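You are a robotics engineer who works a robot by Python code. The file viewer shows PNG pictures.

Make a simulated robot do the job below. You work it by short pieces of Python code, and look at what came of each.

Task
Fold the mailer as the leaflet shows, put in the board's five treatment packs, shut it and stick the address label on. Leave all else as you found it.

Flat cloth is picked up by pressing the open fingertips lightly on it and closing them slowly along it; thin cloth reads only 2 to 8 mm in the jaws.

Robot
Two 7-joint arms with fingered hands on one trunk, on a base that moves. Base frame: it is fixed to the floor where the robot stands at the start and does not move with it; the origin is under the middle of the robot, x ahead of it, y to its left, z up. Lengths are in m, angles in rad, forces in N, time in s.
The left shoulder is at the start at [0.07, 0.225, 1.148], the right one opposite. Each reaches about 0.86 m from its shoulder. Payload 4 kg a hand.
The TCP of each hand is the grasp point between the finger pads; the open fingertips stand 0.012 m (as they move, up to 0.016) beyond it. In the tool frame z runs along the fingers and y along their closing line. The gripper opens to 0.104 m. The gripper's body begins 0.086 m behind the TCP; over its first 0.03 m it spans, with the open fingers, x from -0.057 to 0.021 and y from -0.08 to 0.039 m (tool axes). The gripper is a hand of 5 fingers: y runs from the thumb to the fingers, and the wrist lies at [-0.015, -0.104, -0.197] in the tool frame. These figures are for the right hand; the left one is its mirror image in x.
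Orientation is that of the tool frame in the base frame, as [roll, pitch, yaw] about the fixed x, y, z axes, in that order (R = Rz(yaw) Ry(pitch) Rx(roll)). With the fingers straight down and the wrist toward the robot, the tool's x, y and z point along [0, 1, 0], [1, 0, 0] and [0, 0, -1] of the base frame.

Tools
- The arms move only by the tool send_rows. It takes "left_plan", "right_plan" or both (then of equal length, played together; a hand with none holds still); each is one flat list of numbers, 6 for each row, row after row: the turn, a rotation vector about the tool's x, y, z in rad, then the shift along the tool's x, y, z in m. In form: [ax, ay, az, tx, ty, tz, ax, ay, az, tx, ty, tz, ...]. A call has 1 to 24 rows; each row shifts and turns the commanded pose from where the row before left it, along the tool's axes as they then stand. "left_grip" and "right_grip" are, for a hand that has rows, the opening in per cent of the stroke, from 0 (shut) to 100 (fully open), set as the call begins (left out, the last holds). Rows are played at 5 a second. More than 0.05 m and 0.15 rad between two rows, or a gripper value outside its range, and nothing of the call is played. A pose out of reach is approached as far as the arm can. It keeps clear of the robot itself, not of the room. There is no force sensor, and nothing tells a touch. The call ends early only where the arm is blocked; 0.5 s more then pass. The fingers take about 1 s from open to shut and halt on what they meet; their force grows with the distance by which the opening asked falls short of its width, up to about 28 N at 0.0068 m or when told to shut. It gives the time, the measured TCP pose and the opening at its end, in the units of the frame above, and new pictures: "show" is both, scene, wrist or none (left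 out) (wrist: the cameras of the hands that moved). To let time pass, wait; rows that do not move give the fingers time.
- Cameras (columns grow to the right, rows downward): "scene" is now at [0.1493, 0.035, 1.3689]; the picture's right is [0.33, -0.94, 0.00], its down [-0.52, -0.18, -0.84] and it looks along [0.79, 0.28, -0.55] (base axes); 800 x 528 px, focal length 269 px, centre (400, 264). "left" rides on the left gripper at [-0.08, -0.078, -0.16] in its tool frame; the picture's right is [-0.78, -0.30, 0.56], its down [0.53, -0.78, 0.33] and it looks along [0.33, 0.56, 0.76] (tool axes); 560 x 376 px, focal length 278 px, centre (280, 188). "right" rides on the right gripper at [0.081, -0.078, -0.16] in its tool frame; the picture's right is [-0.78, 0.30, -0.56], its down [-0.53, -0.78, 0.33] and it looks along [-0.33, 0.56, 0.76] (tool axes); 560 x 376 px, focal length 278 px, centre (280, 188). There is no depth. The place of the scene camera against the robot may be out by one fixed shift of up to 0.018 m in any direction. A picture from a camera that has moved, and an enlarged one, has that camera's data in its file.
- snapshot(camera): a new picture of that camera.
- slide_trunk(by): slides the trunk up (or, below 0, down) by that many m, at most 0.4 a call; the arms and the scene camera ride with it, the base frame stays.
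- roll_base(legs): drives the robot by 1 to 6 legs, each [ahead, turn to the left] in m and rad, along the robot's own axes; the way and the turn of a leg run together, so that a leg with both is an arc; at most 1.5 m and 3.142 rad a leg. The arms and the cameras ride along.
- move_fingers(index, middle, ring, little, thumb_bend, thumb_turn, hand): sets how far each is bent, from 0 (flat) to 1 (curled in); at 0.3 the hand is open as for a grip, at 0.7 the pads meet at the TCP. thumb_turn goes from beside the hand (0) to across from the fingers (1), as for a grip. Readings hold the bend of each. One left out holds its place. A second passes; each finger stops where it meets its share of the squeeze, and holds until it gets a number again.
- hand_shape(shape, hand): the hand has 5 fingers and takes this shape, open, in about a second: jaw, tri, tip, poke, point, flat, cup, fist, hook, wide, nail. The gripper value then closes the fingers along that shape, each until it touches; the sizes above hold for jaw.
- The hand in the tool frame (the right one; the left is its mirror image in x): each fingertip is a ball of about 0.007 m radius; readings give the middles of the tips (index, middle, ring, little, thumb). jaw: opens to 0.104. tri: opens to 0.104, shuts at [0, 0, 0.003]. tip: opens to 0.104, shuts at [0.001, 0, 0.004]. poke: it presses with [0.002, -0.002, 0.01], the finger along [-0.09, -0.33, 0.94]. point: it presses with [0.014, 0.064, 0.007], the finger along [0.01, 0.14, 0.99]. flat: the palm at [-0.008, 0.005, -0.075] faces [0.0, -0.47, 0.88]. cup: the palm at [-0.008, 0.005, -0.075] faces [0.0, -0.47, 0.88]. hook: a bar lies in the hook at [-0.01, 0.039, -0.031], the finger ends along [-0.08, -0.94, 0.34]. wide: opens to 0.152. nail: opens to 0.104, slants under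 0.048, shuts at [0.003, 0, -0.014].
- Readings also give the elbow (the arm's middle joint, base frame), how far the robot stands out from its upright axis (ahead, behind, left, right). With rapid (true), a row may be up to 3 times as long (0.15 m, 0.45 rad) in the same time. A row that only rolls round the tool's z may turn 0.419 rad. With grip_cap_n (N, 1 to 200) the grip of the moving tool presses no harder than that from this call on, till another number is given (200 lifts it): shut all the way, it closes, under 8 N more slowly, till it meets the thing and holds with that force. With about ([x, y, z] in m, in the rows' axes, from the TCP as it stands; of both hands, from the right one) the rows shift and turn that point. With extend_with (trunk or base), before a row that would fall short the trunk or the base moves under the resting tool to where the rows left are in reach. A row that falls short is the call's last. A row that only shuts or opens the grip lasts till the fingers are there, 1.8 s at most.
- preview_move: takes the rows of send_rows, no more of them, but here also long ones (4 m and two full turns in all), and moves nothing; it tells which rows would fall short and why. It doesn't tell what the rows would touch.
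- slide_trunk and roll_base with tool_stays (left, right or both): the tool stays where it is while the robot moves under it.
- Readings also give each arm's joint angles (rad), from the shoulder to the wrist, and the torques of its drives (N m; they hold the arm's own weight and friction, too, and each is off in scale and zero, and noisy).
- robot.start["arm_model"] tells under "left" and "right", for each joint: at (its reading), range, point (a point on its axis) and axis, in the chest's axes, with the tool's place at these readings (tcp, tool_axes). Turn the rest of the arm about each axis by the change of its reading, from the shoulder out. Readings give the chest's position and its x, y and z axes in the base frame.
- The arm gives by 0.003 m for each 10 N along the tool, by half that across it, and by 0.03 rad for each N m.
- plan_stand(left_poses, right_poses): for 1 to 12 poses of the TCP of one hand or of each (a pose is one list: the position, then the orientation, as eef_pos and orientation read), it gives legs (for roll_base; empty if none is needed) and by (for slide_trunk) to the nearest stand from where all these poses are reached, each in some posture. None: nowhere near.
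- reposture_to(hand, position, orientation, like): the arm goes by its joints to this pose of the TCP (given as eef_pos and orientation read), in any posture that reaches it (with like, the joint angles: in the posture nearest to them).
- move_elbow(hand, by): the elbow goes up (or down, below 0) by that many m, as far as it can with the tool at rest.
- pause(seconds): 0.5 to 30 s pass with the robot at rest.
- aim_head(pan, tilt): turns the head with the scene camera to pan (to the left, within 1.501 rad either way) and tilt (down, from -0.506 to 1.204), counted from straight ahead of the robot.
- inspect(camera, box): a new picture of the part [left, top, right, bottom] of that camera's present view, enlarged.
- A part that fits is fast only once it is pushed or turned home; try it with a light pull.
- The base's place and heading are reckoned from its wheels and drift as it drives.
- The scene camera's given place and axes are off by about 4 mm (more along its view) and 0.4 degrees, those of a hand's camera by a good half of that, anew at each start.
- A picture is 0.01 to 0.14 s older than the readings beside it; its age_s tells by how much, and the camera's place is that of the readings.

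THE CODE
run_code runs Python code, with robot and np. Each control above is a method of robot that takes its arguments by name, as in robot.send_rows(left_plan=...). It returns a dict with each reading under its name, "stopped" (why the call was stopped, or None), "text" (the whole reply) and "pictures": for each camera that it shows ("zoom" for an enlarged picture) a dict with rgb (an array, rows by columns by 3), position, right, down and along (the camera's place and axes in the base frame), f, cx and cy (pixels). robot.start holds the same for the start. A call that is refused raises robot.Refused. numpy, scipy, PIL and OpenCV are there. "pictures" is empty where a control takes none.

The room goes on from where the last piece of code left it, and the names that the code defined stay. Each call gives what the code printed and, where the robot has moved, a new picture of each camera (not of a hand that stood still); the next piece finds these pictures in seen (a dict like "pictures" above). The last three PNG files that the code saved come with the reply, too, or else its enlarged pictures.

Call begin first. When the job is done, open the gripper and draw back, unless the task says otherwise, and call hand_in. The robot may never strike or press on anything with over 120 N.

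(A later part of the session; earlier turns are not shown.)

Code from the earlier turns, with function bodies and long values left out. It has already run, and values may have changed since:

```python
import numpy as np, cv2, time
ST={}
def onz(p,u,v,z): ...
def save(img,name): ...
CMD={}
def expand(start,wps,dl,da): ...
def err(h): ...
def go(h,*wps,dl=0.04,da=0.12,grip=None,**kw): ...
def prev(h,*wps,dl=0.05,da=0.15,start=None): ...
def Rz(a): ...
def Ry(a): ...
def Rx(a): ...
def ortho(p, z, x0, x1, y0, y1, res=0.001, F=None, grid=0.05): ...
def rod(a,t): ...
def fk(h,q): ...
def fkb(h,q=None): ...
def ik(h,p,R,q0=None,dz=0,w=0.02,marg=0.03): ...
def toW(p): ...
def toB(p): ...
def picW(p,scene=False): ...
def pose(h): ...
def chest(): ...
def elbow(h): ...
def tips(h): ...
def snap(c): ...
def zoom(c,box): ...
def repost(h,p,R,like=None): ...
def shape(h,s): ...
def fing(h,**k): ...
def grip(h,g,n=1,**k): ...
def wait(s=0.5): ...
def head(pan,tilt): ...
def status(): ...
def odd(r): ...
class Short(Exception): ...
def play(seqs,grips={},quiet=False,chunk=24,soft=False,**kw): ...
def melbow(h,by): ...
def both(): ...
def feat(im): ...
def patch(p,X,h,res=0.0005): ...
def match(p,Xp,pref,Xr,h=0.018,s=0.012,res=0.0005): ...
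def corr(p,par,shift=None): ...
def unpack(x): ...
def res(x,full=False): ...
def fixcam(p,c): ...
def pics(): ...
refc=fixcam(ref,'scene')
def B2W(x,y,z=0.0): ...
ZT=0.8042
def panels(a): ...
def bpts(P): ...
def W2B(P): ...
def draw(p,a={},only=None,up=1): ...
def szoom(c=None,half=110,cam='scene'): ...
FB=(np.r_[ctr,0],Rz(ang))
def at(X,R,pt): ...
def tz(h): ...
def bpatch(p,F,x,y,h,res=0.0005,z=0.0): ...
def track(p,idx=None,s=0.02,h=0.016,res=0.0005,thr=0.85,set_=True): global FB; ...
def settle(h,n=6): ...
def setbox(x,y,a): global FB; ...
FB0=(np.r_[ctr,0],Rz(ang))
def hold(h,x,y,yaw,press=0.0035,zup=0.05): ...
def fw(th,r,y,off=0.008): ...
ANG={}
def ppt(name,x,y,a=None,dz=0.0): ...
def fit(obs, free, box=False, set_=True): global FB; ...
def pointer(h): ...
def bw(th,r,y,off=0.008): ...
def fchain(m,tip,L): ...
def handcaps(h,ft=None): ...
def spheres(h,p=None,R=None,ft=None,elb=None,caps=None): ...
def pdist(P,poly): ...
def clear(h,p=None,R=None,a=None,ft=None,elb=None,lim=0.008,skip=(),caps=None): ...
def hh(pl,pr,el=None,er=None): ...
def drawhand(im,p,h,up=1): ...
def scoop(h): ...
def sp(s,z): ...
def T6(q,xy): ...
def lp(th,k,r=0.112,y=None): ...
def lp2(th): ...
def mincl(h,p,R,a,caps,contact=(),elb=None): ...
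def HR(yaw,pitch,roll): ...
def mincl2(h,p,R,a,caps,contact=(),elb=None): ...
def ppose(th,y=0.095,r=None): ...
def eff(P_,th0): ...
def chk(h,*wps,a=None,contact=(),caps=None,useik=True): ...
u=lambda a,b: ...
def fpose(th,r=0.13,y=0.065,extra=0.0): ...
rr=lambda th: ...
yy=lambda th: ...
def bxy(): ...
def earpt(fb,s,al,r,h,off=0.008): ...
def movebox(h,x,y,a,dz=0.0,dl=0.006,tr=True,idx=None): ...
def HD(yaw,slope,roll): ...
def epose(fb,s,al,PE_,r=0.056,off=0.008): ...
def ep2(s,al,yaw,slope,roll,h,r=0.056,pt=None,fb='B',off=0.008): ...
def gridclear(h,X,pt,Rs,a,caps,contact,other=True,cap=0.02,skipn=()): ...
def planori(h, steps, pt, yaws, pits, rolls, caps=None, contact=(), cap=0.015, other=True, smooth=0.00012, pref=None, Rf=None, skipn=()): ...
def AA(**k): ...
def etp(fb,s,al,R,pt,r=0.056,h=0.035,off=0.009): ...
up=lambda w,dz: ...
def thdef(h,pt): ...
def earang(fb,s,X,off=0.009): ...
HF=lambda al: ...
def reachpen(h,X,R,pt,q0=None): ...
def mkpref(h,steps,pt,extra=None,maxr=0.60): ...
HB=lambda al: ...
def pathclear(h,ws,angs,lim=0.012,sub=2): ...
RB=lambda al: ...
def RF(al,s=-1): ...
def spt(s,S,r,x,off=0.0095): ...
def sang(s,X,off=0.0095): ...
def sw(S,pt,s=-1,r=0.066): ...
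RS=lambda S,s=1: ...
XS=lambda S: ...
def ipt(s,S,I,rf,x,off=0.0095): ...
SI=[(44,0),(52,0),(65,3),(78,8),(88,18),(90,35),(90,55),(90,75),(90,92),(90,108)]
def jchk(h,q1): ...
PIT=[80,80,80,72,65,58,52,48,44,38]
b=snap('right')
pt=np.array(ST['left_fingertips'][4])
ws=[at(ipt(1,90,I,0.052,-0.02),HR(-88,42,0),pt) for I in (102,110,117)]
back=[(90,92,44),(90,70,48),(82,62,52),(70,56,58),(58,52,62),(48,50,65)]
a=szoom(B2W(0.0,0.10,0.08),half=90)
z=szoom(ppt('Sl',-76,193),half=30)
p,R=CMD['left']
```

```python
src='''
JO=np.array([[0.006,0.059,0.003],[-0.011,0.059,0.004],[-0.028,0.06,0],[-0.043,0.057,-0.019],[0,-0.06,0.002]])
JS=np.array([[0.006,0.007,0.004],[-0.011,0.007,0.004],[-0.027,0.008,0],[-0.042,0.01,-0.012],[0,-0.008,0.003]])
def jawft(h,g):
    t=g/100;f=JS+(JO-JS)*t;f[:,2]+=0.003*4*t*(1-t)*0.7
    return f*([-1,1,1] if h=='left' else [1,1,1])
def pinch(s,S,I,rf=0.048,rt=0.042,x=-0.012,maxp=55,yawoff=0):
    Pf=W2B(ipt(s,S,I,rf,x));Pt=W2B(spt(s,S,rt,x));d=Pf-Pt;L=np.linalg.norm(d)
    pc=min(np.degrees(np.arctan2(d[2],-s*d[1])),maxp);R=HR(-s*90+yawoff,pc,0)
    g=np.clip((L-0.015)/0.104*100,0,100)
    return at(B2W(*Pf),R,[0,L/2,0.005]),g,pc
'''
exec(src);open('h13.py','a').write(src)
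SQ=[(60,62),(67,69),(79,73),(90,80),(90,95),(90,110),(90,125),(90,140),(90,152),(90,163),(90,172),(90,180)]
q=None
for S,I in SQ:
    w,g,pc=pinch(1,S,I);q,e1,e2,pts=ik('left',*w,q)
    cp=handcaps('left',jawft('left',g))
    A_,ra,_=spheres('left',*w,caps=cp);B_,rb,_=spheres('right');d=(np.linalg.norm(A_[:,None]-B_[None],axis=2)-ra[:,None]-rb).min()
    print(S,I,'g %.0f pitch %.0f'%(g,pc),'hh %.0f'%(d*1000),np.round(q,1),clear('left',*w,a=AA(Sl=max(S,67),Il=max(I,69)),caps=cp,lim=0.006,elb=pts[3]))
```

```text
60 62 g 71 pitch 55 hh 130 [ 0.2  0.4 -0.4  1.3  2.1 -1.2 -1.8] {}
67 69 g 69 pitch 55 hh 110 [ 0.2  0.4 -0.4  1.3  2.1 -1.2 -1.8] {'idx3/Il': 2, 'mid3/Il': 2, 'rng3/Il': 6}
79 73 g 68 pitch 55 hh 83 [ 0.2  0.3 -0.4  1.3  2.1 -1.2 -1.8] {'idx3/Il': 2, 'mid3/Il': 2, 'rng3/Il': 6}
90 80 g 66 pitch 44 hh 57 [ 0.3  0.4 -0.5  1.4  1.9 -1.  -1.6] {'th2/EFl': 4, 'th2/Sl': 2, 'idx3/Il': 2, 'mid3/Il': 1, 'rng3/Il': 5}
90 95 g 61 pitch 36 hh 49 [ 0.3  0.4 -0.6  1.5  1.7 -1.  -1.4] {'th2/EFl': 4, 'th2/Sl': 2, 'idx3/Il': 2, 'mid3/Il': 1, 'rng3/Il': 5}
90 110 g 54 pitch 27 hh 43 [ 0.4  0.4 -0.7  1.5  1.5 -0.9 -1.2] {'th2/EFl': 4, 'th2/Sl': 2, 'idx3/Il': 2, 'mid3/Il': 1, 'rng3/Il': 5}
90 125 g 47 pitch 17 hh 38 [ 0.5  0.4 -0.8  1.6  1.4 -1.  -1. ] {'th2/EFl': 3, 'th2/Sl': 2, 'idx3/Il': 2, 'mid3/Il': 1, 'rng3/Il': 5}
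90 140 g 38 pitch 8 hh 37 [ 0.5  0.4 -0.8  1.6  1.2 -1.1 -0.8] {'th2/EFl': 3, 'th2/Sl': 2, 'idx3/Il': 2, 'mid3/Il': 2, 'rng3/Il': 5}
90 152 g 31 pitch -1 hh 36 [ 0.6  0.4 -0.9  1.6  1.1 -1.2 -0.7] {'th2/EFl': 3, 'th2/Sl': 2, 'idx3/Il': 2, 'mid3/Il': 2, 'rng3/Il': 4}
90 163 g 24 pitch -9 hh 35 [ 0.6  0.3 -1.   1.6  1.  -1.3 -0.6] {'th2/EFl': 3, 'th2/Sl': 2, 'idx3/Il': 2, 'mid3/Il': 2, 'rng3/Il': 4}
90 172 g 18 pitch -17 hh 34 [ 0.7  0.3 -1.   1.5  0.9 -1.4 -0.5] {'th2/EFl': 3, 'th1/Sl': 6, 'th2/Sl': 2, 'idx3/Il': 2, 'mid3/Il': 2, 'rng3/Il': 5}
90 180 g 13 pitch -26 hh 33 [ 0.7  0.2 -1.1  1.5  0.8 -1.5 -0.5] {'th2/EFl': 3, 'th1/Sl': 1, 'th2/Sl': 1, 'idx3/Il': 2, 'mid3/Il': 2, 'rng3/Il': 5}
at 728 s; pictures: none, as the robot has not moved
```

```python
def pin(s,S,I,**k): return pinch(s,S,I,rf=np.interp(I,[120,180],[0.048,0.045]),rt=np.interp(I,[110,180],[0.042,0.031]),**k)
def rep(h,s):
    T=W2B(tips(h));T[:,1]*=s
    print('tips y,z mm',[tuple(np.round(t[1:]*1000).astype(int).tolist()) for t in T],'w',ST[h+'_gripper_width'],'err',np.round(err(h)[0]*1000,1))
w,g,pc=pin(1,58,60)
grip('left',g,n=2,quiet=True);settle('left')
pre=(w[0]+FB[1]@np.array([0,0.03,0.01]),w[1])
if chk('left',pre,w)>0.005:
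    go('left',pre,dl=0.03,quiet=True);go('left',w,dl=0.012,quiet=True)
    for S,I in SQ[1:6]:
        w,g,pc=pin(1,S,I);go('left',w,dl=0.006,da=0.05,grip=g,quiet=True);print(S,I,round(g),end=' ');rep('left',1)
    a=szoom(B2W(0.0,0.10,0.06),half=80);save(draw(a,AA(Sl=90,Il=110),up=1.5),'a.png')
```

```text
chk left min clear 22.4 mm idx3/Il step 14 / 15 ik 0.000 elb y 0.38 z 0.99 q [ 0.21  0.42 -0.38  1.31  2.15 -1.25 -1.78]
67 69 69 tips y,z mm [(118, 117), (117, 119), (121, 121), (131, 127), (168, 47)] w 0.0721 err [ 0.2 -0.7 -0.3]
79 73 68 tips y,z mm [(90, 113), (92, 112), (94, 115), (103, 125), (141, 43)] w 0.0709 err [ 1.3 -0.2 -0. ]
90 80 66 tips y,z mm [(67, 102), (68, 101), (70, 104), (78, 116), (128, 42)] w 0.0712 err [1.  0.2 0.7]
90 95 61 tips y,z mm [(75, 80), (75, 80), (79, 82), (85, 93), (122, 49)] w 0.0402 err [ 0.2  2.5 -0. ]
90 110 54 tips y,z mm [(62, 74), (62, 75), (67, 77), (69, 90), (128, 43)] w 0.0575 err [0.7 1.  0.1]
at 740 s; pictures: scene, left, a.png
```

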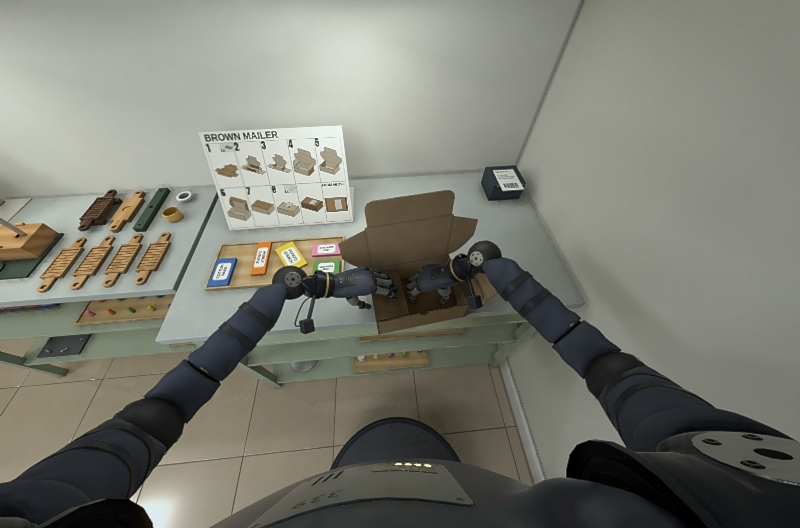

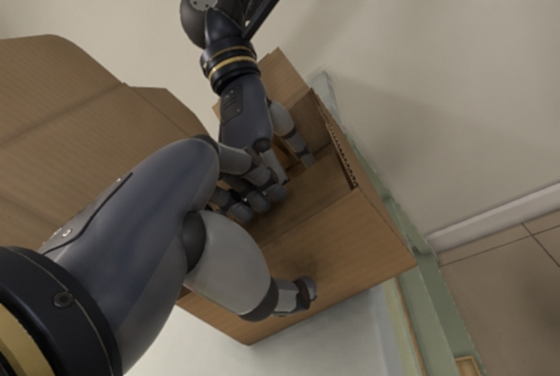

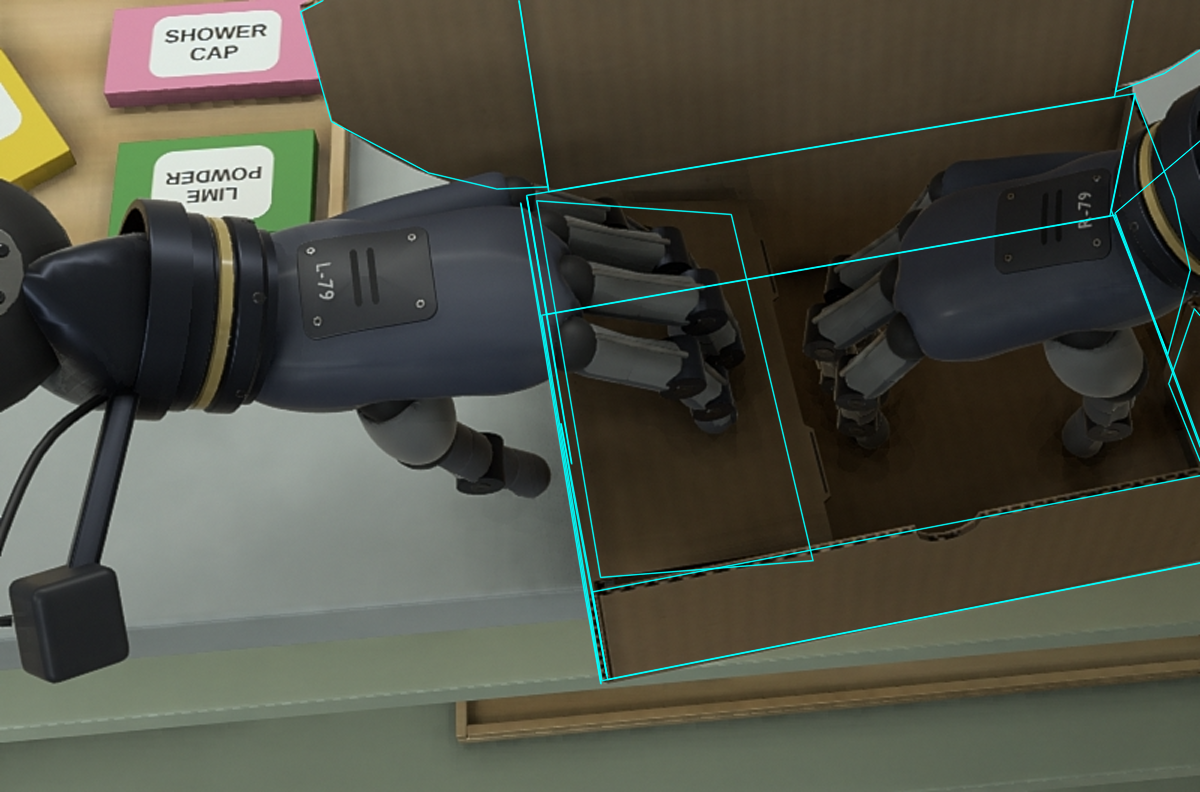

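```python
for S,I in SQ[6:10]:
    w,g,pc=pin(1,S,I);w=(w[0]+FB[1]@np.array([0,-0.001,0]),w[1]);go('left',w,dl=0.005,da=0.04,grip=g,quiet=True);print(S,I,round(g),end=' ');rep('left',1)
a=szoom(B2W(0.0,0.10,0.06),half=70);save(draw(a,AA(Sl=90,Il=163),up=1.5),'a.png')
b=snap('right');save(cv2.resize(b['rgb'],None,fx=2,fy=2,interpolation=cv2.INTER_CUBIC),'b.png')
```

```text
90 125 47 tips y,z mm [(67, 61), (66, 61), (71, 64), (74, 76), (121, 43)] w 0.0441 err [0.6 0.  1. ]
90 140 39 tips y,z mm [(71, 52), (70, 52), (74, 55), (77, 66), (120, 40)] w 0.0375 err [ 0.  -0.6  1.3]
90 152 31 tips y,z mm [(78, 44), (77, 44), (80, 47), (80, 59), (119, 38)] w 0.0341 err [ 0.7 -1.2  0.5]
90 163 23 tips y,z mm [(88, 40), (87, 40), (88, 44), (90, 56), (120, 39)] w 0.0248 err [0.2 0.3 2. ]
at 745 s; pictures: scene, left, a.png, b.png
```

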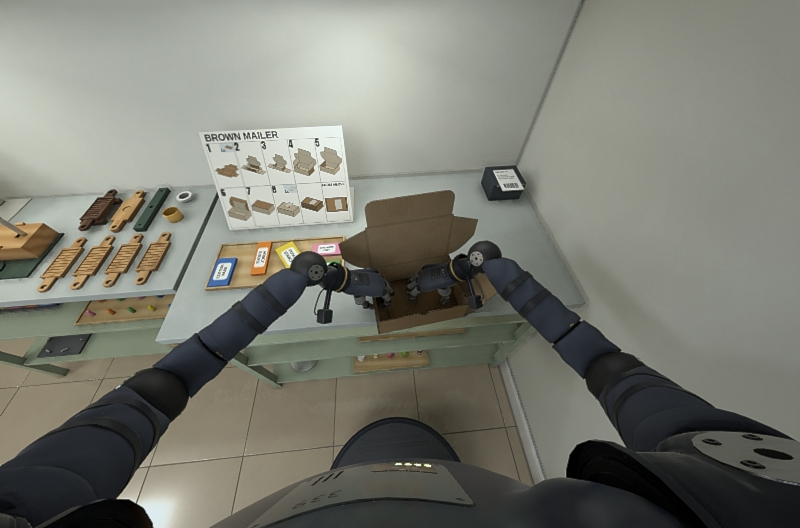

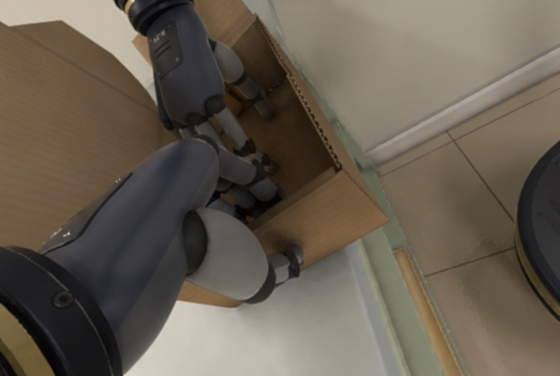

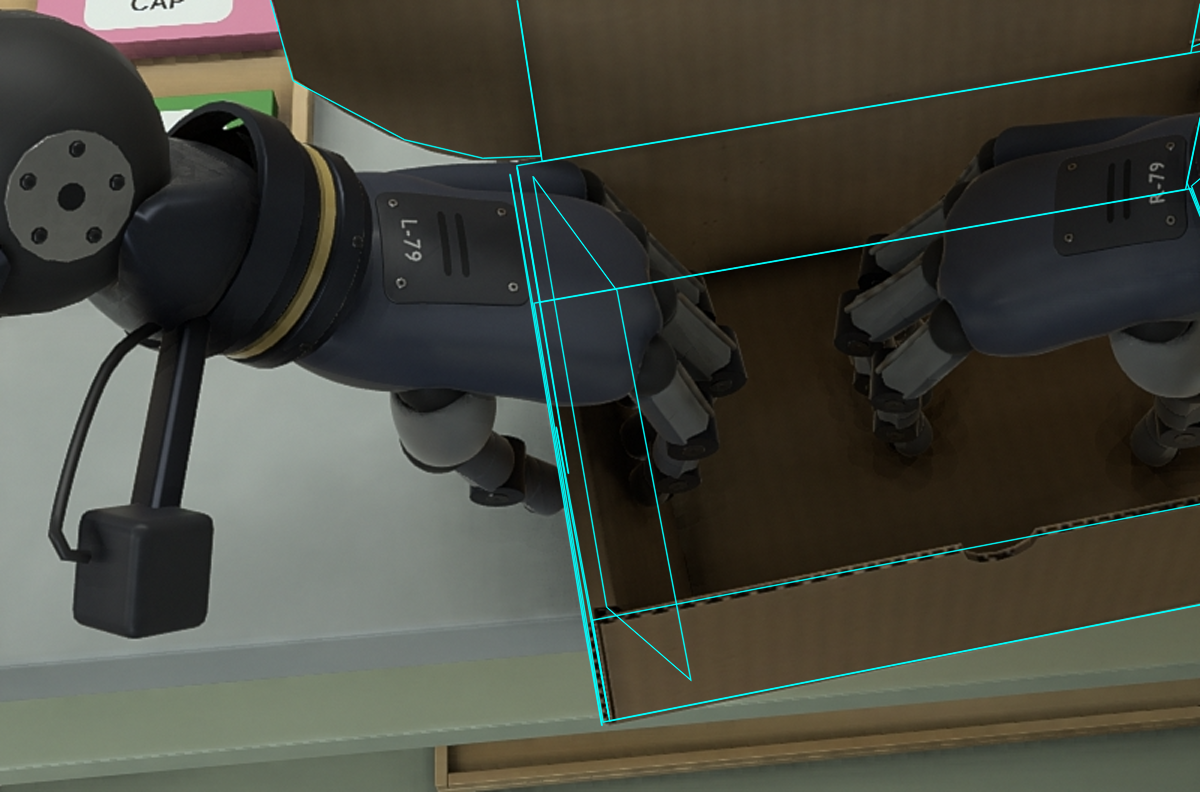

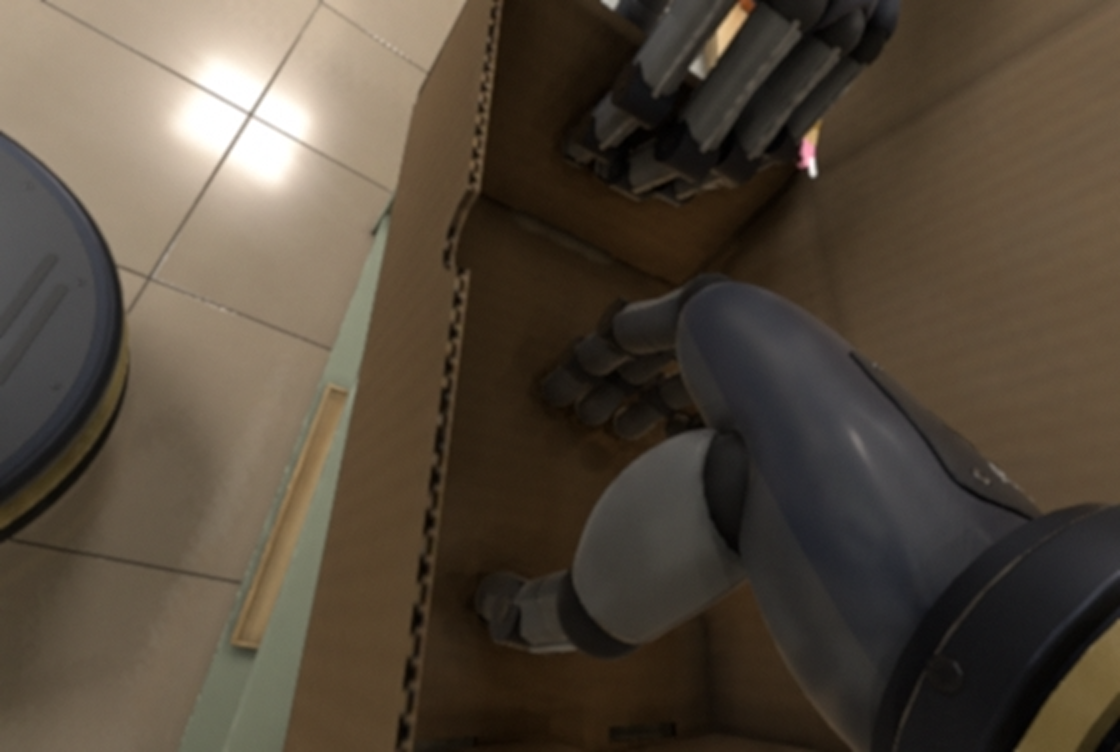

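```python
Rp=HR(-90,0,0)
go('left',(B2W(-0.012,0.1055,0.039),Rp),dl=0.004,da=0.04,grip=15,quiet=True);rep('left',1)
go('left',(B2W(-0.012,0.107,0.038),Rp),dl=0.004,da=0.04,grip=0,grip_cap_n=16,quiet=True);grip('left',0,n=3,quiet=True);rep('left',1)
b=snap('right');z=zoom('right',[200,30,440,190]);save(z['rgb'],'b.png')
a=szoom(B2W(0.0,0.10,0.06),half=60);save(a['rgb'],'a.png')
```

```text
tips y,z mm [(87, 39), (88, 39), (87, 43), (89, 55), (120, 40)] w 0.0197 err [ 1.7 -0.1  2.8]
tips y,z mm [(89, 39), (88, 39), (88, 42), (90, 54), (120, 40)] w 0.0204 err [ 1.4 -1.5  3.6]
at 748 s; pictures: scene, left, b.png, a.png
```

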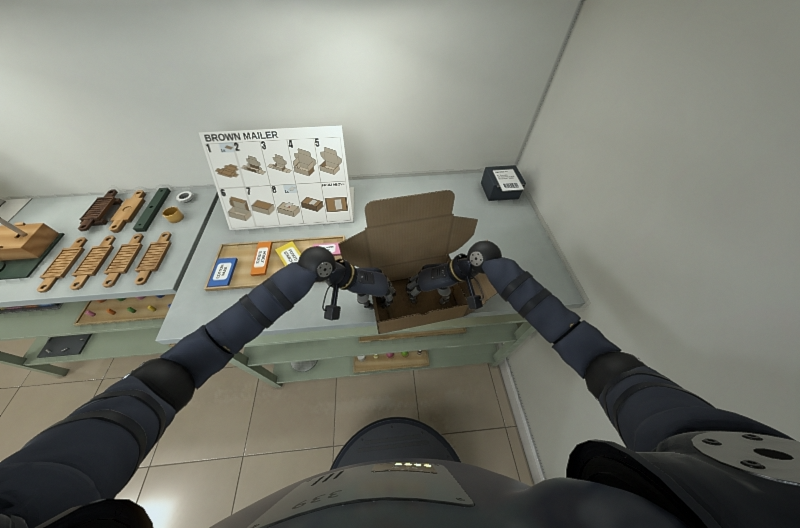

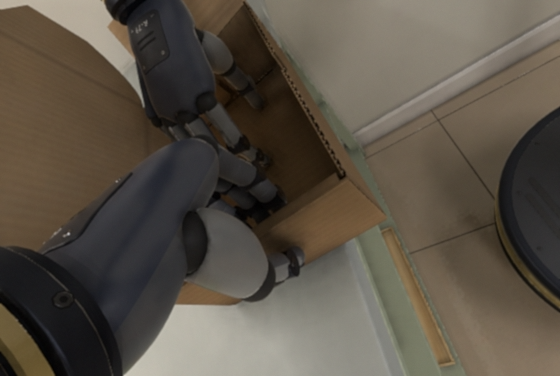

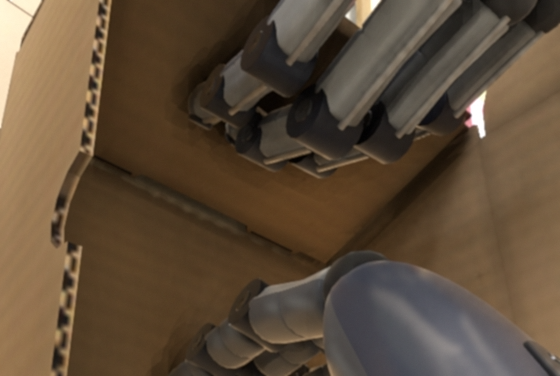

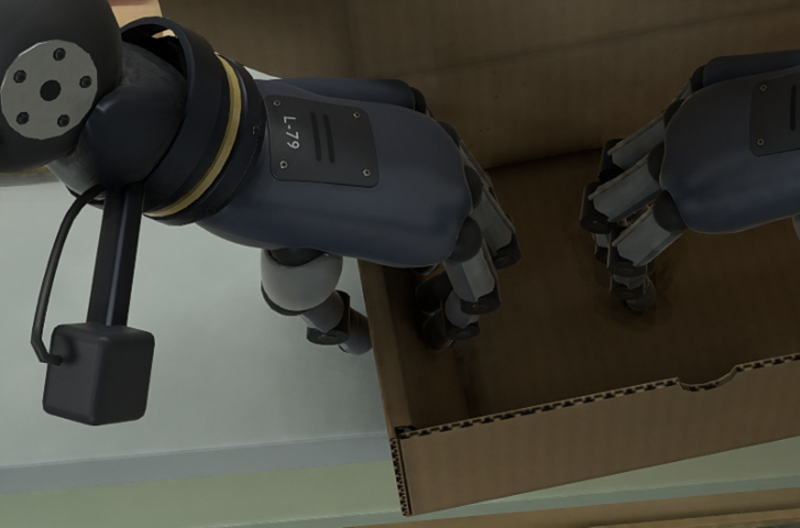

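```python
go('left',(B2W(-0.012,0.1035,0.041),Rp),dl=0.004,grip=30,quiet=True);grip('left',30,n=2,quiet=True);rep('left',1)
go('left',(B2W(-0.012,0.101,0.021),Rp),dl=0.005,grip=36,quiet=True);rep('left',1)
go('left',(B2W(-0.012,0.1055,0.021),Rp),dl=0.002,grip=0,grip_cap_n=200,quiet=True);grip('left',0,n=3,quiet=True);rep('left',1)
z=zoom('right',[200,30,440,190]);save(z['rgb'],'b.png')
a=szoom(B2W(0.0,0.10,0.06),half=60);save(a['rgb'],'a.png')
```

```text
tips y,z mm [(80, 37), (83, 39), (81, 41), (82, 54), (124, 40)] w 0.0315 err [-1.1 -0.2  0.4]
tips y,z mm [(74, 15), (74, 17), (73, 20), (73, 32), (127, 17)] w 0.0364 err [ 0.5 -0.6 -0.5]
tips y,z mm [(89, 17), (90, 16), (90, 21), (90, 31), (119, 19)] w 0.0225 err [-0.4  3.2 -1.6]
at 754 s; pictures: scene, left, b.png, a.png
```

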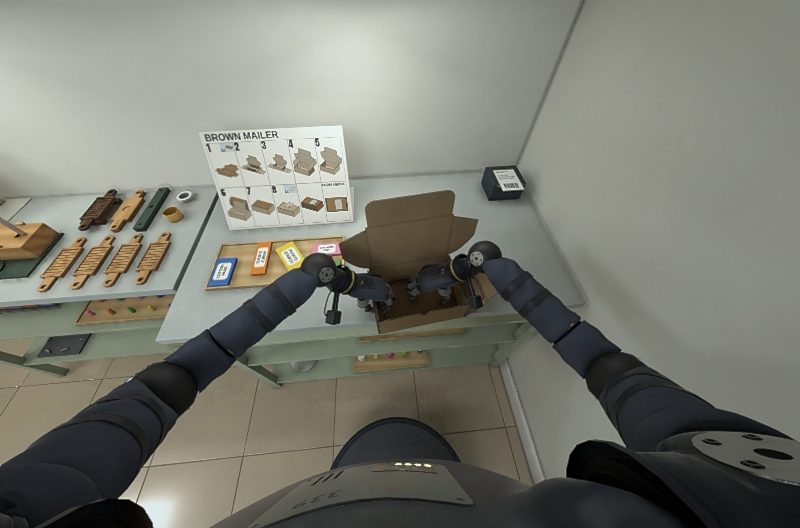

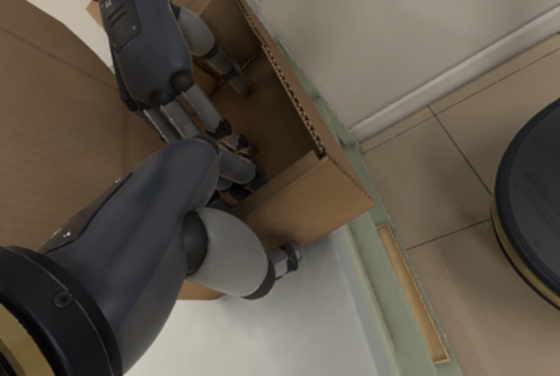

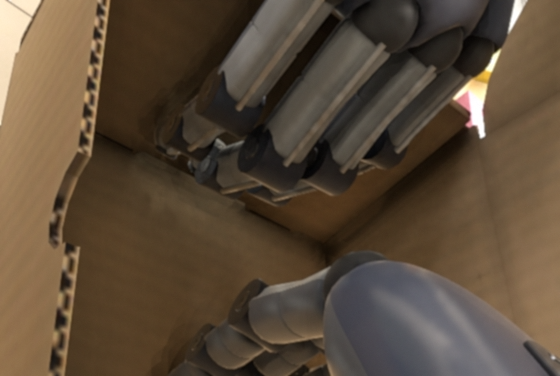

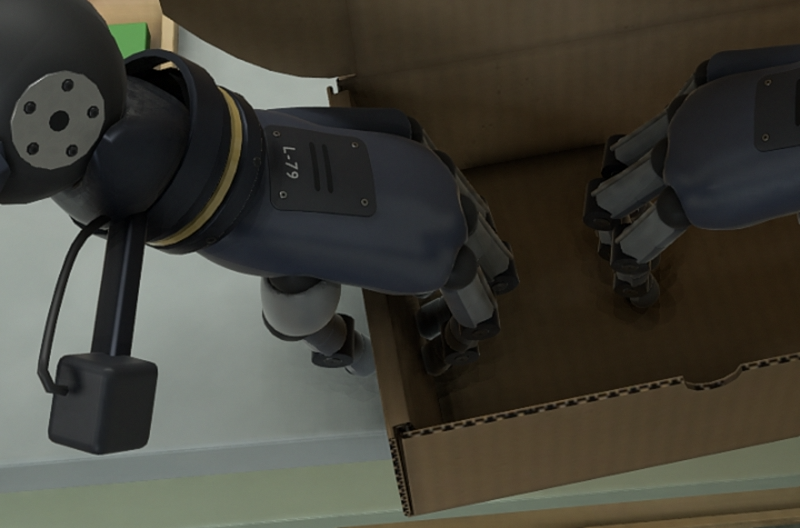

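```python
go('left',(B2W(-0.012,0.105,0.021),Rp),dl=0.004,grip=45,quiet=True);grip('left',45,n=3,quiet=True);rep('left',1)
z=zoom('right',[200,30,440,190]);save(z['rgb'],'b.png')
a=szoom(B2W(0.0,0.10,0.06),half=60);save(draw(a,AA(Sl=90,Il=180),up=1.5),'a.png')
```

```text
tips y,z mm [(73, 15), (75, 15), (73, 19), (71, 33), (137, 17)] w 0.0472 err [ 0.1 -0.2 -1.3]
at 756 s; pictures: scene, left, b.png, a.png
```

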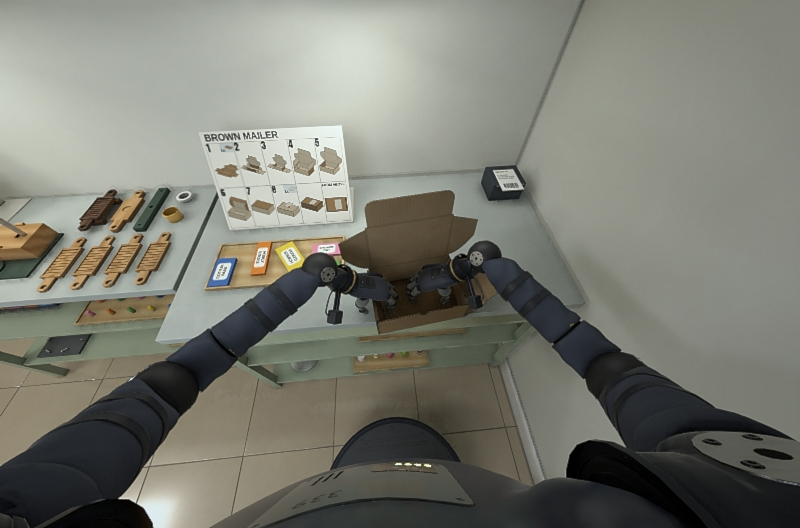

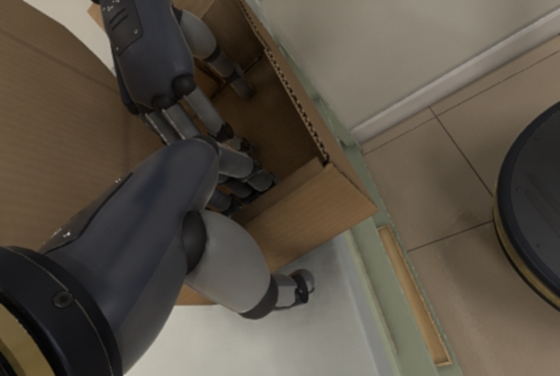

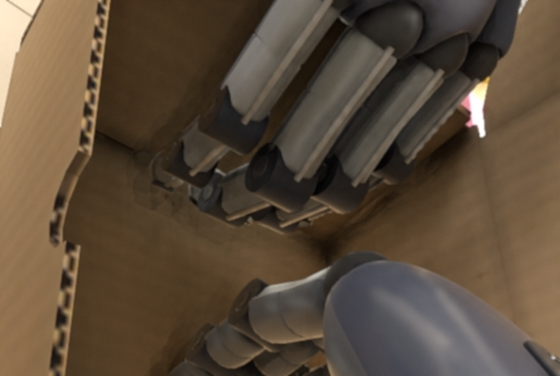

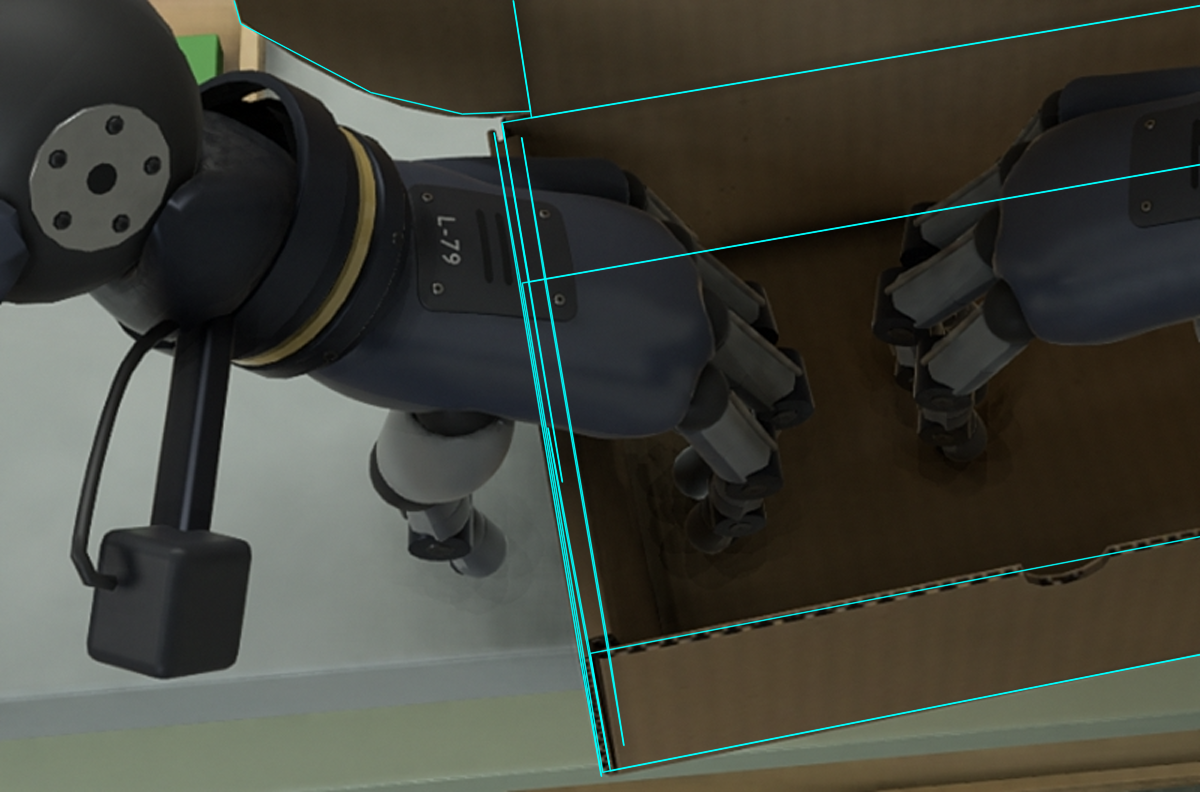

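```python
ANG['Sl']=90;ANG['Il']=180
p,R=CMD['left'];go('left',(p+[0,0,0.09],R),dl=0.02,quiet=True)
w=(B2W(-0.02,0.22,0.17),HR(-85,25,0));chk('left',w);go('left',w,quiet=True)
a=szoom(B2W(0.0,0.10,0.03),half=48);save(np.clip(a['rgb']*1.7,0,255),'a.png');sa=a
z=zoom('right',[200,30,440,190]);save(cv2.resize(np.clip(z['rgb']*1.3,0,255).astype(np.uint8),None,fx=2,fy=2,interpolation=cv2.INTER_CUBIC),'b.png')
```

```text
chk left min clear 36.8 mm mid3/Il step 0 / 11 ik 0.000 elb y 0.39 z 1.06 q [ 0.33  0.81 -0.5   1.91  1.7  -1.   -0.96]
at 759 s; pictures: scene, left, a.png, b.png
```

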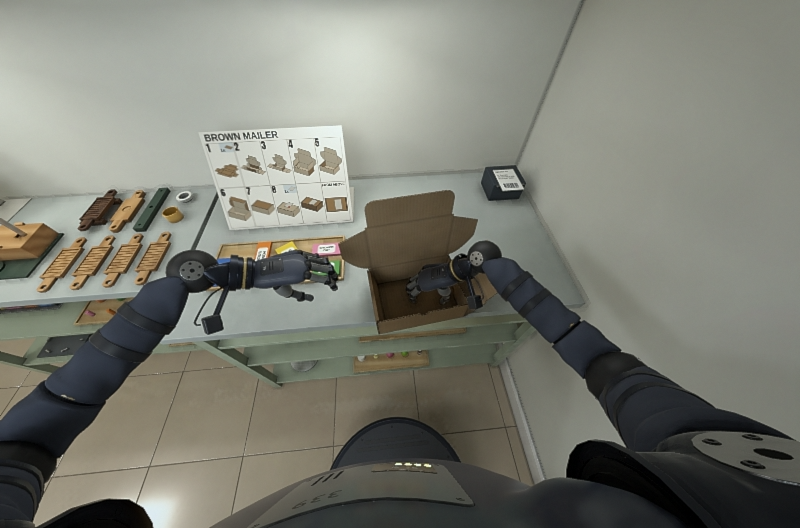

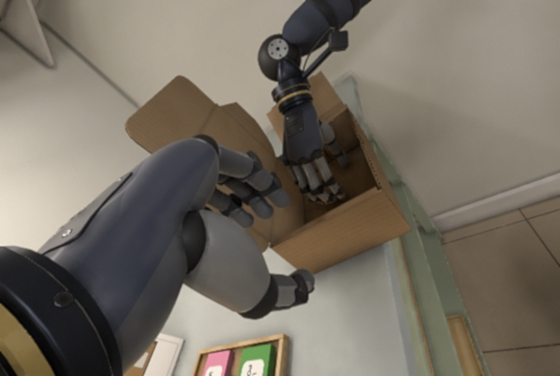

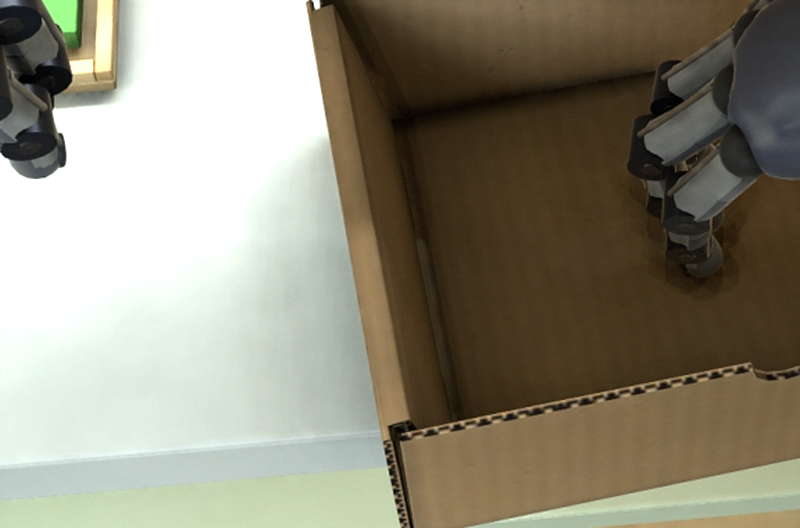

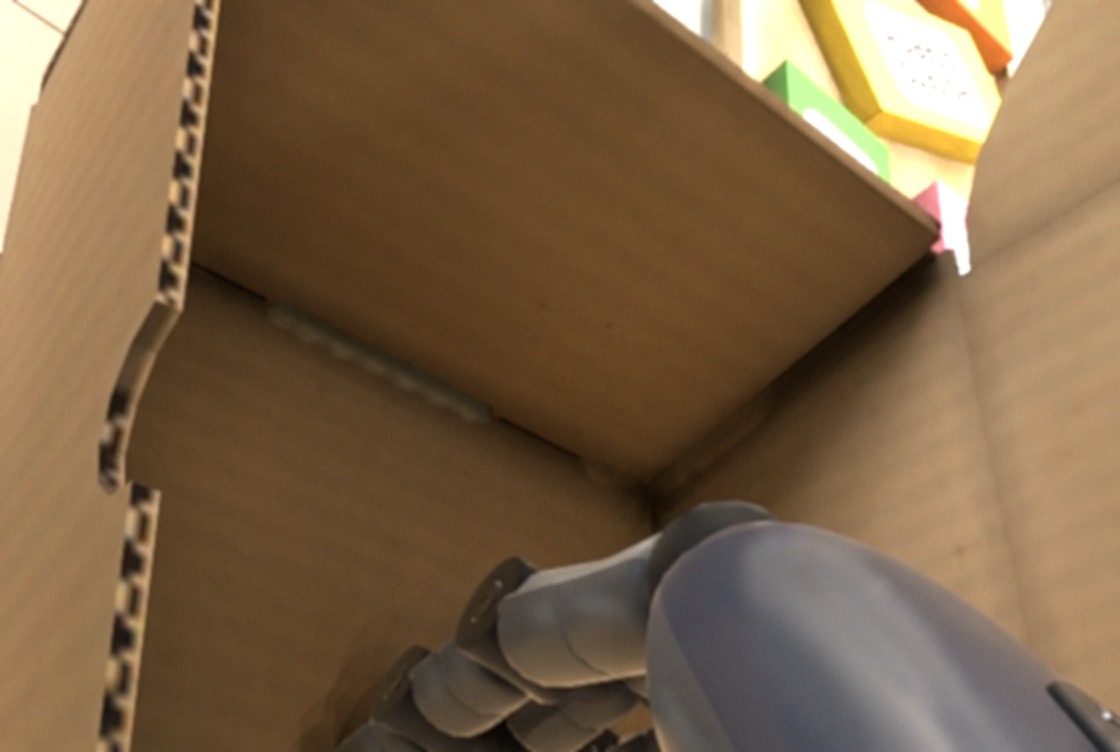

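```python
for uv in ((397,120),(410,185),(422,245),(453,415)): print('foot',np.round(W2B(onz(sa,*uv,ZT))*1000,1))
for uv in ((311,4),(384,440),(330,8),(408,420),(393,436),(752,366)): print('top',np.round(W2B(onz(sa,*uv,ZT+0.077))*1000,1))
print(np.round(W2B(sa['position'])*1000))
for uv in ((195,264),(265,300),(497,418),(580,460),(645,485)): print('footR',np.round(W2B(onz(z,uv[0]/2,uv[1]/2,ZT))*1000,1))
for uv in ((640,2),(935,232),(962,273)): print('topR',np.round(W2B(onz(z,uv[0]/2,uv[1]/2,ZT+0.077))*1000,1))
print(np.round(W2B(z['position'])*1000))
# slots in the reference picture of the flat blank
im=ortho(refc,ZT,-0.08,0.08,0.08,0.29,res=0.00025,F=FB0,grid=0.01);save(im,'c.png')
```

```text
foot [74.  94.1  0. ]
foot [47.5 93.7  0. ]
foot [23.9 93.4 -0. ]
foot [-38.5  93.5   0. ]
top [ 75.4 116.4  77. ]
top [-76.1 115.9  77. ]
top [ 72.6 110.7  77. ]
top [-71.5 108.4  77. ]
top [-75.5 113.3  77. ]
top [-75.1   8.8  77. ]
[-336.  112.  672.]
footR [-47.3  87.3   0. ]
footR [-32.6  87.3   0. ]
footR [23.6 87.5  0. ]
footR [47.  87.6  0. ]
footR [67. 90.  0.]
topR [-11.3 101.1  77. ]
topR [ 64.6 100.7  77. ]
topR [71.4 94.7 77. ]
[-115.  -90.  167.]
at 759 s; pictures: c.png
```

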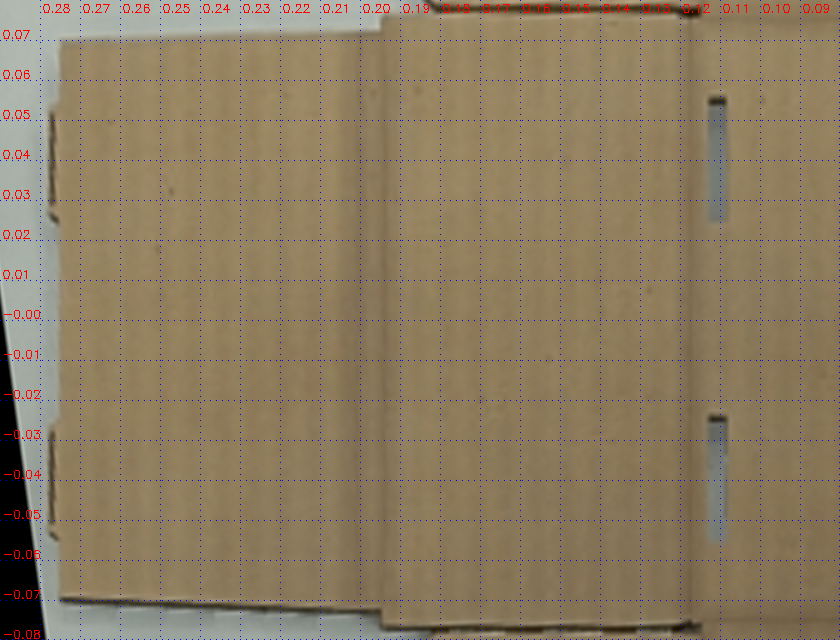

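```python
setbox(*(FB[0][:2]+(FB[1]@np.array([0,-0.0027,0]))[:2]),6.13)
w=(B2W(-0.05,0.185,0.06),HR(0,0,0));w1=(B2W(-0.05,0.21,0.12),HR(-40,10,0))
if chk('left',w1,w)>0.01:
    go('left',w1,w,quiet=True);status()
    z1=szoom(B2W(-0.07,0.11,0.07),half=55,cam='left');save(cv2.resize(z1['rgb'],None,fx=2,fy=2,interpolation=cv2.INTER_CUBIC),'a.png')
    z2=szoom(B2W(0.0,0.105,0.04),half=120,cam='left');save(cv2.resize(z2['rgb'],None,fx=2,fy=2,interpolation=cv2.INTER_CUBIC),'b.png')
    print(np.round(W2B(z1['position'])*1000))
```

```text
chk left min clear 50.8 mm idx3/table step 16 / 17 ik 0.000 elb y 0.26 z 0.96 q [-0.07  0.07 -0.54  2.08 -0.36 -1.46  0.6 ]
left [0.4056 0.1042 0.8643] elbow [0.0839 0.3045 0.9608] q [0.026, 0.206, -0.672, 2.077, -0.283, -1.513, 0.78] bend [0.52, 0.52, 0.52, 0.52, 0.51, 1.0]
right [ 0.4719 -0.1116  0.8147] elbow [ 0.188  -0.3578  1.0255] q [0.401, 0.538, -0.635, 1.531, 1.175, -1.155, -0.967] bend [0.46, 0.45, 0.44, 0.45, 0.47, 1.0]
[-132.  105.  218.]
at 762 s; pictures: scene, left, a.png, b.png
```

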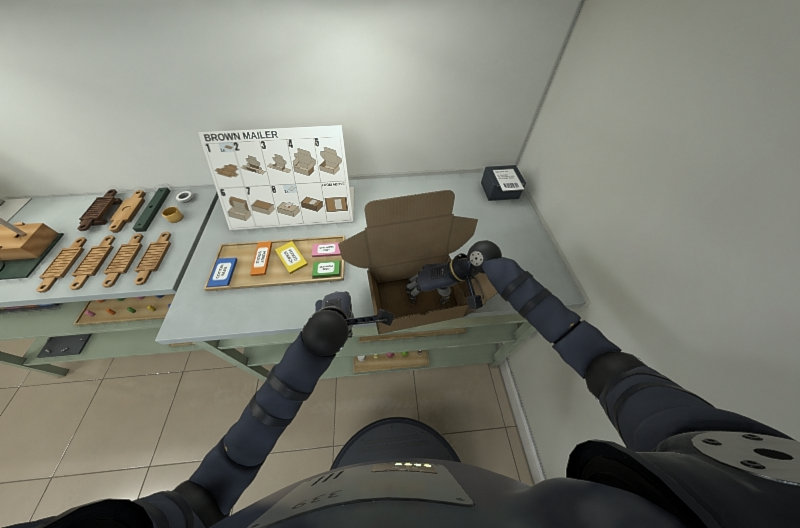

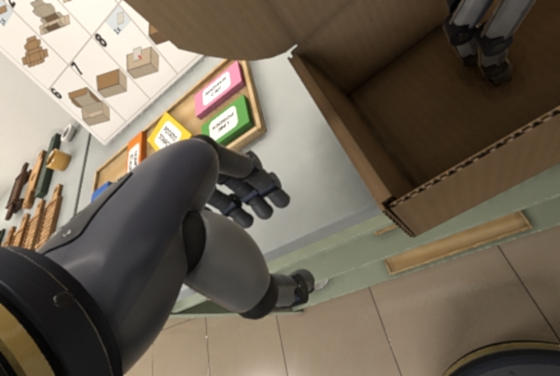

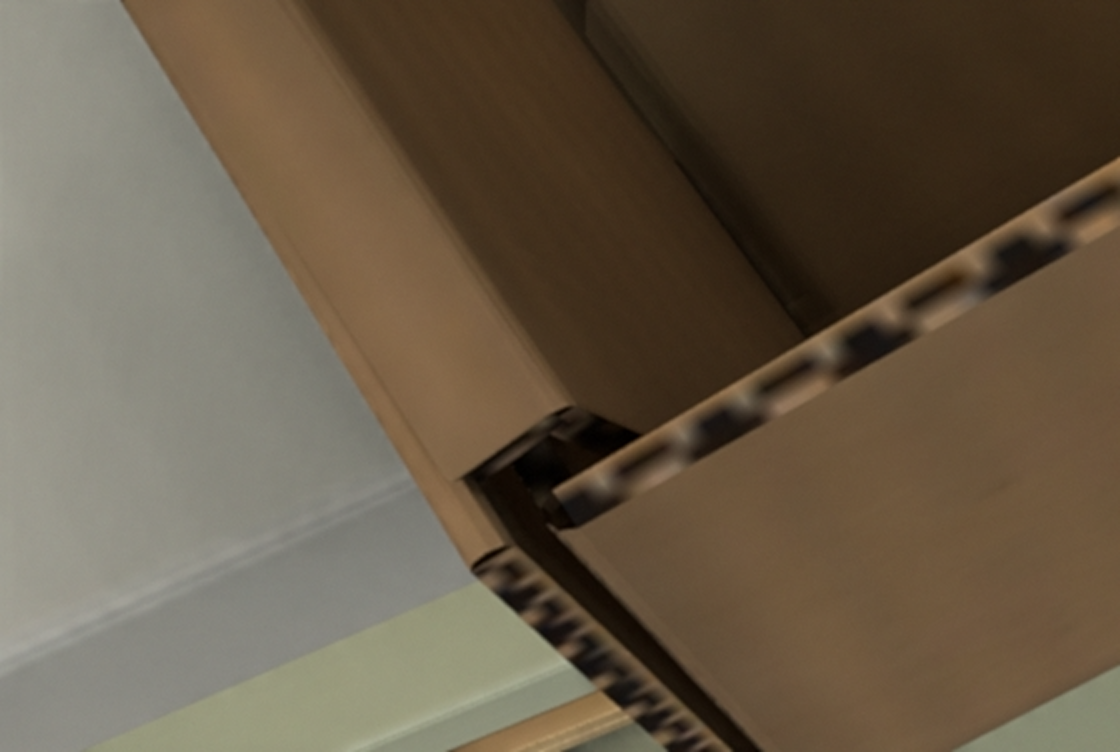

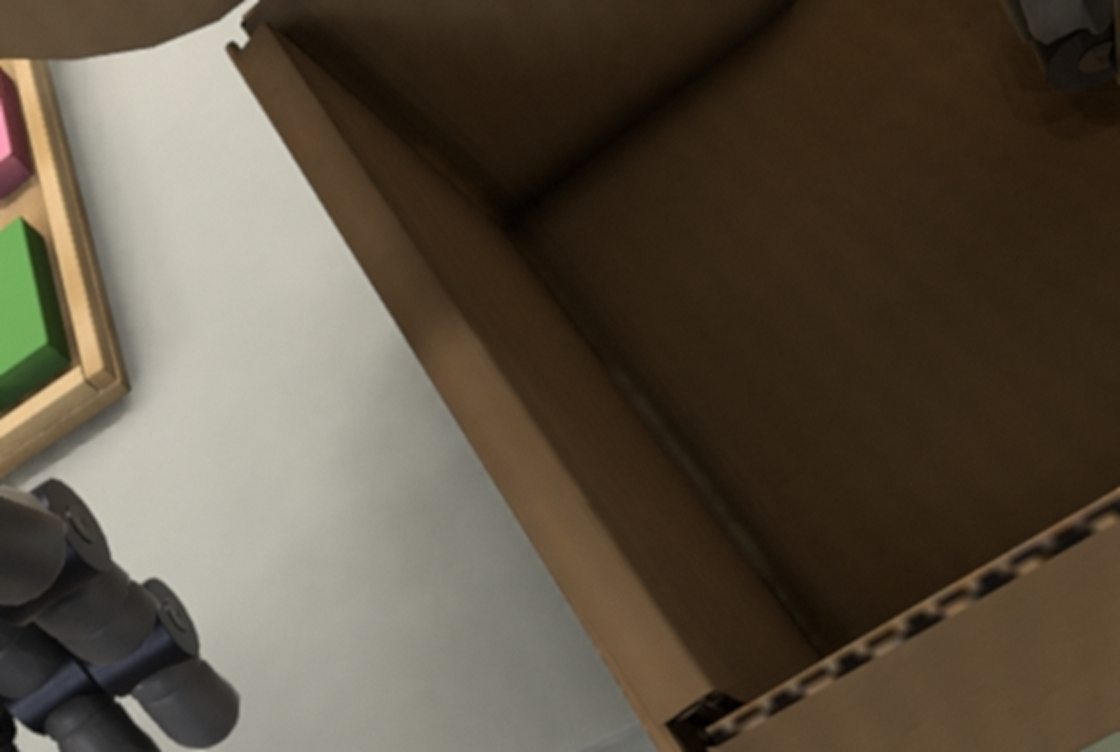

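```python
for n,uv,zz in (('spine out',(455,482),0.0785),('spine in',(572,408),0.0785),('wall corner',(475,570),0.0765),('F corner',(553,490),0.076),('foot',(560,2),0.002),('foot',(680,165),0.002),('foot',(803,333),0.002)):
    print(n,np.round(W2B(onz(z1,uv[0]/2,uv[1]/2,ZT+zz))*1000,1))
im=ortho(z2,ZT,-0.08,0.08,0.06,0.13,res=0.0002,F=FB,grid=0.01);save(np.clip(im*2.0,0,255),'c.png')
print(ST['right_torques'] if 'right_torques' in ST else [k for k in ST])
```

```text
spine out [-75.3 116.6  78.5]
spine in [-74.9 110.   78.5]
wall corner [-79.  118.2  76.5]
F corner [-77.2 113.   76. ]
foot [-12.8  96.5   2. ]
foot [-30.5  96.3   2. ]
foot [-47.2  96.2   2. ]
['stopped', 'text', 'clock', 'left_eef_pos', 'left_orientation', 'left_gripper_width', 'left_shape', 'left_bend', 'left_fingertips', 'left_joint angles', 'left_joint torques', 'left_elbow', 'right_eef_pos', 'right_orientation', 'right_gripper_width', 'right_shape', 'right_bend', 'right_fingertips', 'right_joint angles', 'right_joint torques', 'right_elbow', 'trunk travel left (down, up)', 'robot x, y, heading', 'stands out', 'chest position', 'chest axes', 'head pan, tilt', 'arm_model', "left joints allow a turn about the tool's z of", 'left hand out of reach, approached as far as the arm can', "right joints allow a turn about the tool's z of", 'right hand out of reach, approached as far as the arm can', 'cut short']
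at 762 s; pictures: c.png
```

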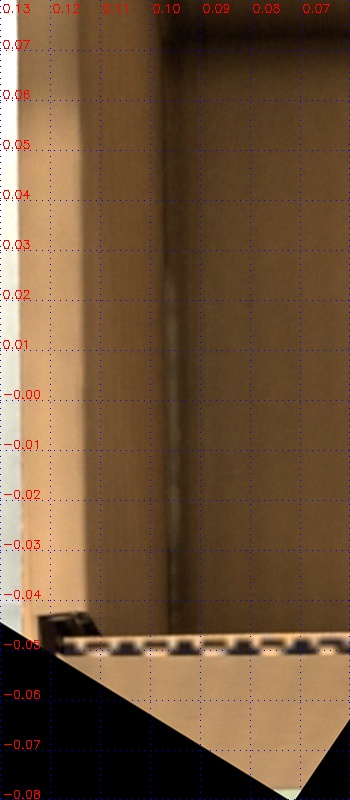

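```python
ANG['Il']=170
Rp=HR(-90,4,0)
w1=(B2W(-0.04,0.2,0.13),HR(-45,10,0));w2=(B2W(-0.012,0.104,0.12),Rp);w3=(B2W(-0.012,0.103,0.017),Rp)
if chk('left',w1,w2,w3)>0.002:
    go('left',w1,w2,quiet=True);go('left',w3,dl=0.015,quiet=True);rep('left',1)
    go('left',(B2W(-0.012,0.106,0.017),Rp),dl=0.001,grip=0,quiet=True);grip('left',0,n=3,quiet=True);rep('left',1);print(ST['left_bend'])
    for dz,dy in ((0.002,0.001),(0.004,0.002),(0.005,0.004)):
        go('left',(B2W(-0.012,0.106+dy,0.017+dz),Rp),dl=0.001,quiet=True);rep('left',1)
    z=zoom('right',[200,30,440,190]);save(z['rgb'],'b.png')
    a=szoom(B2W(0.0,0.10,0.03),half=48);save(np.clip(a['rgb']*1.7,0,255),'a.png')
```

```text
chk left min clear 6.3 mm thenar/Sl step 26 / 27 ik 0.000 elb y 0.32 z 0.96 q [ 0.52  0.37 -0.88  1.51  1.12 -1.06 -0.82]
tips y,z mm [(71, 15), (72, 15), (71, 19), (70, 32), (134, 12)] w 0.0472 err [ 0.3 -0.5  0.1]
tips y,z mm [(102, 14), (100, 17), (99, 18), (101, 29), (119, 13)] w 0.0078 err [ 0.7  1.5 -0.4]
[0.7, 0.71, 0.7, 0.71, 0.64, 1.0]
tips y,z mm [(101, 13), (100, 16), (99, 19), (101, 30), (119, 14)] w 0.0066 err [-0.1  0.5 -1.8]
tips y,z mm [(100, 13), (100, 15), (99, 19), (101, 30), (119, 14)] w 0.0065 err [ 0.6 -0.8 -3.7]
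tips y,z mm [(103, 16), (101, 17), (100, 20), (103, 32), (121, 15)] w 0.0062 err [ 0.3 -1.1 -3.3]
at 772 s; pictures: scene, left, b.png, a.png
```

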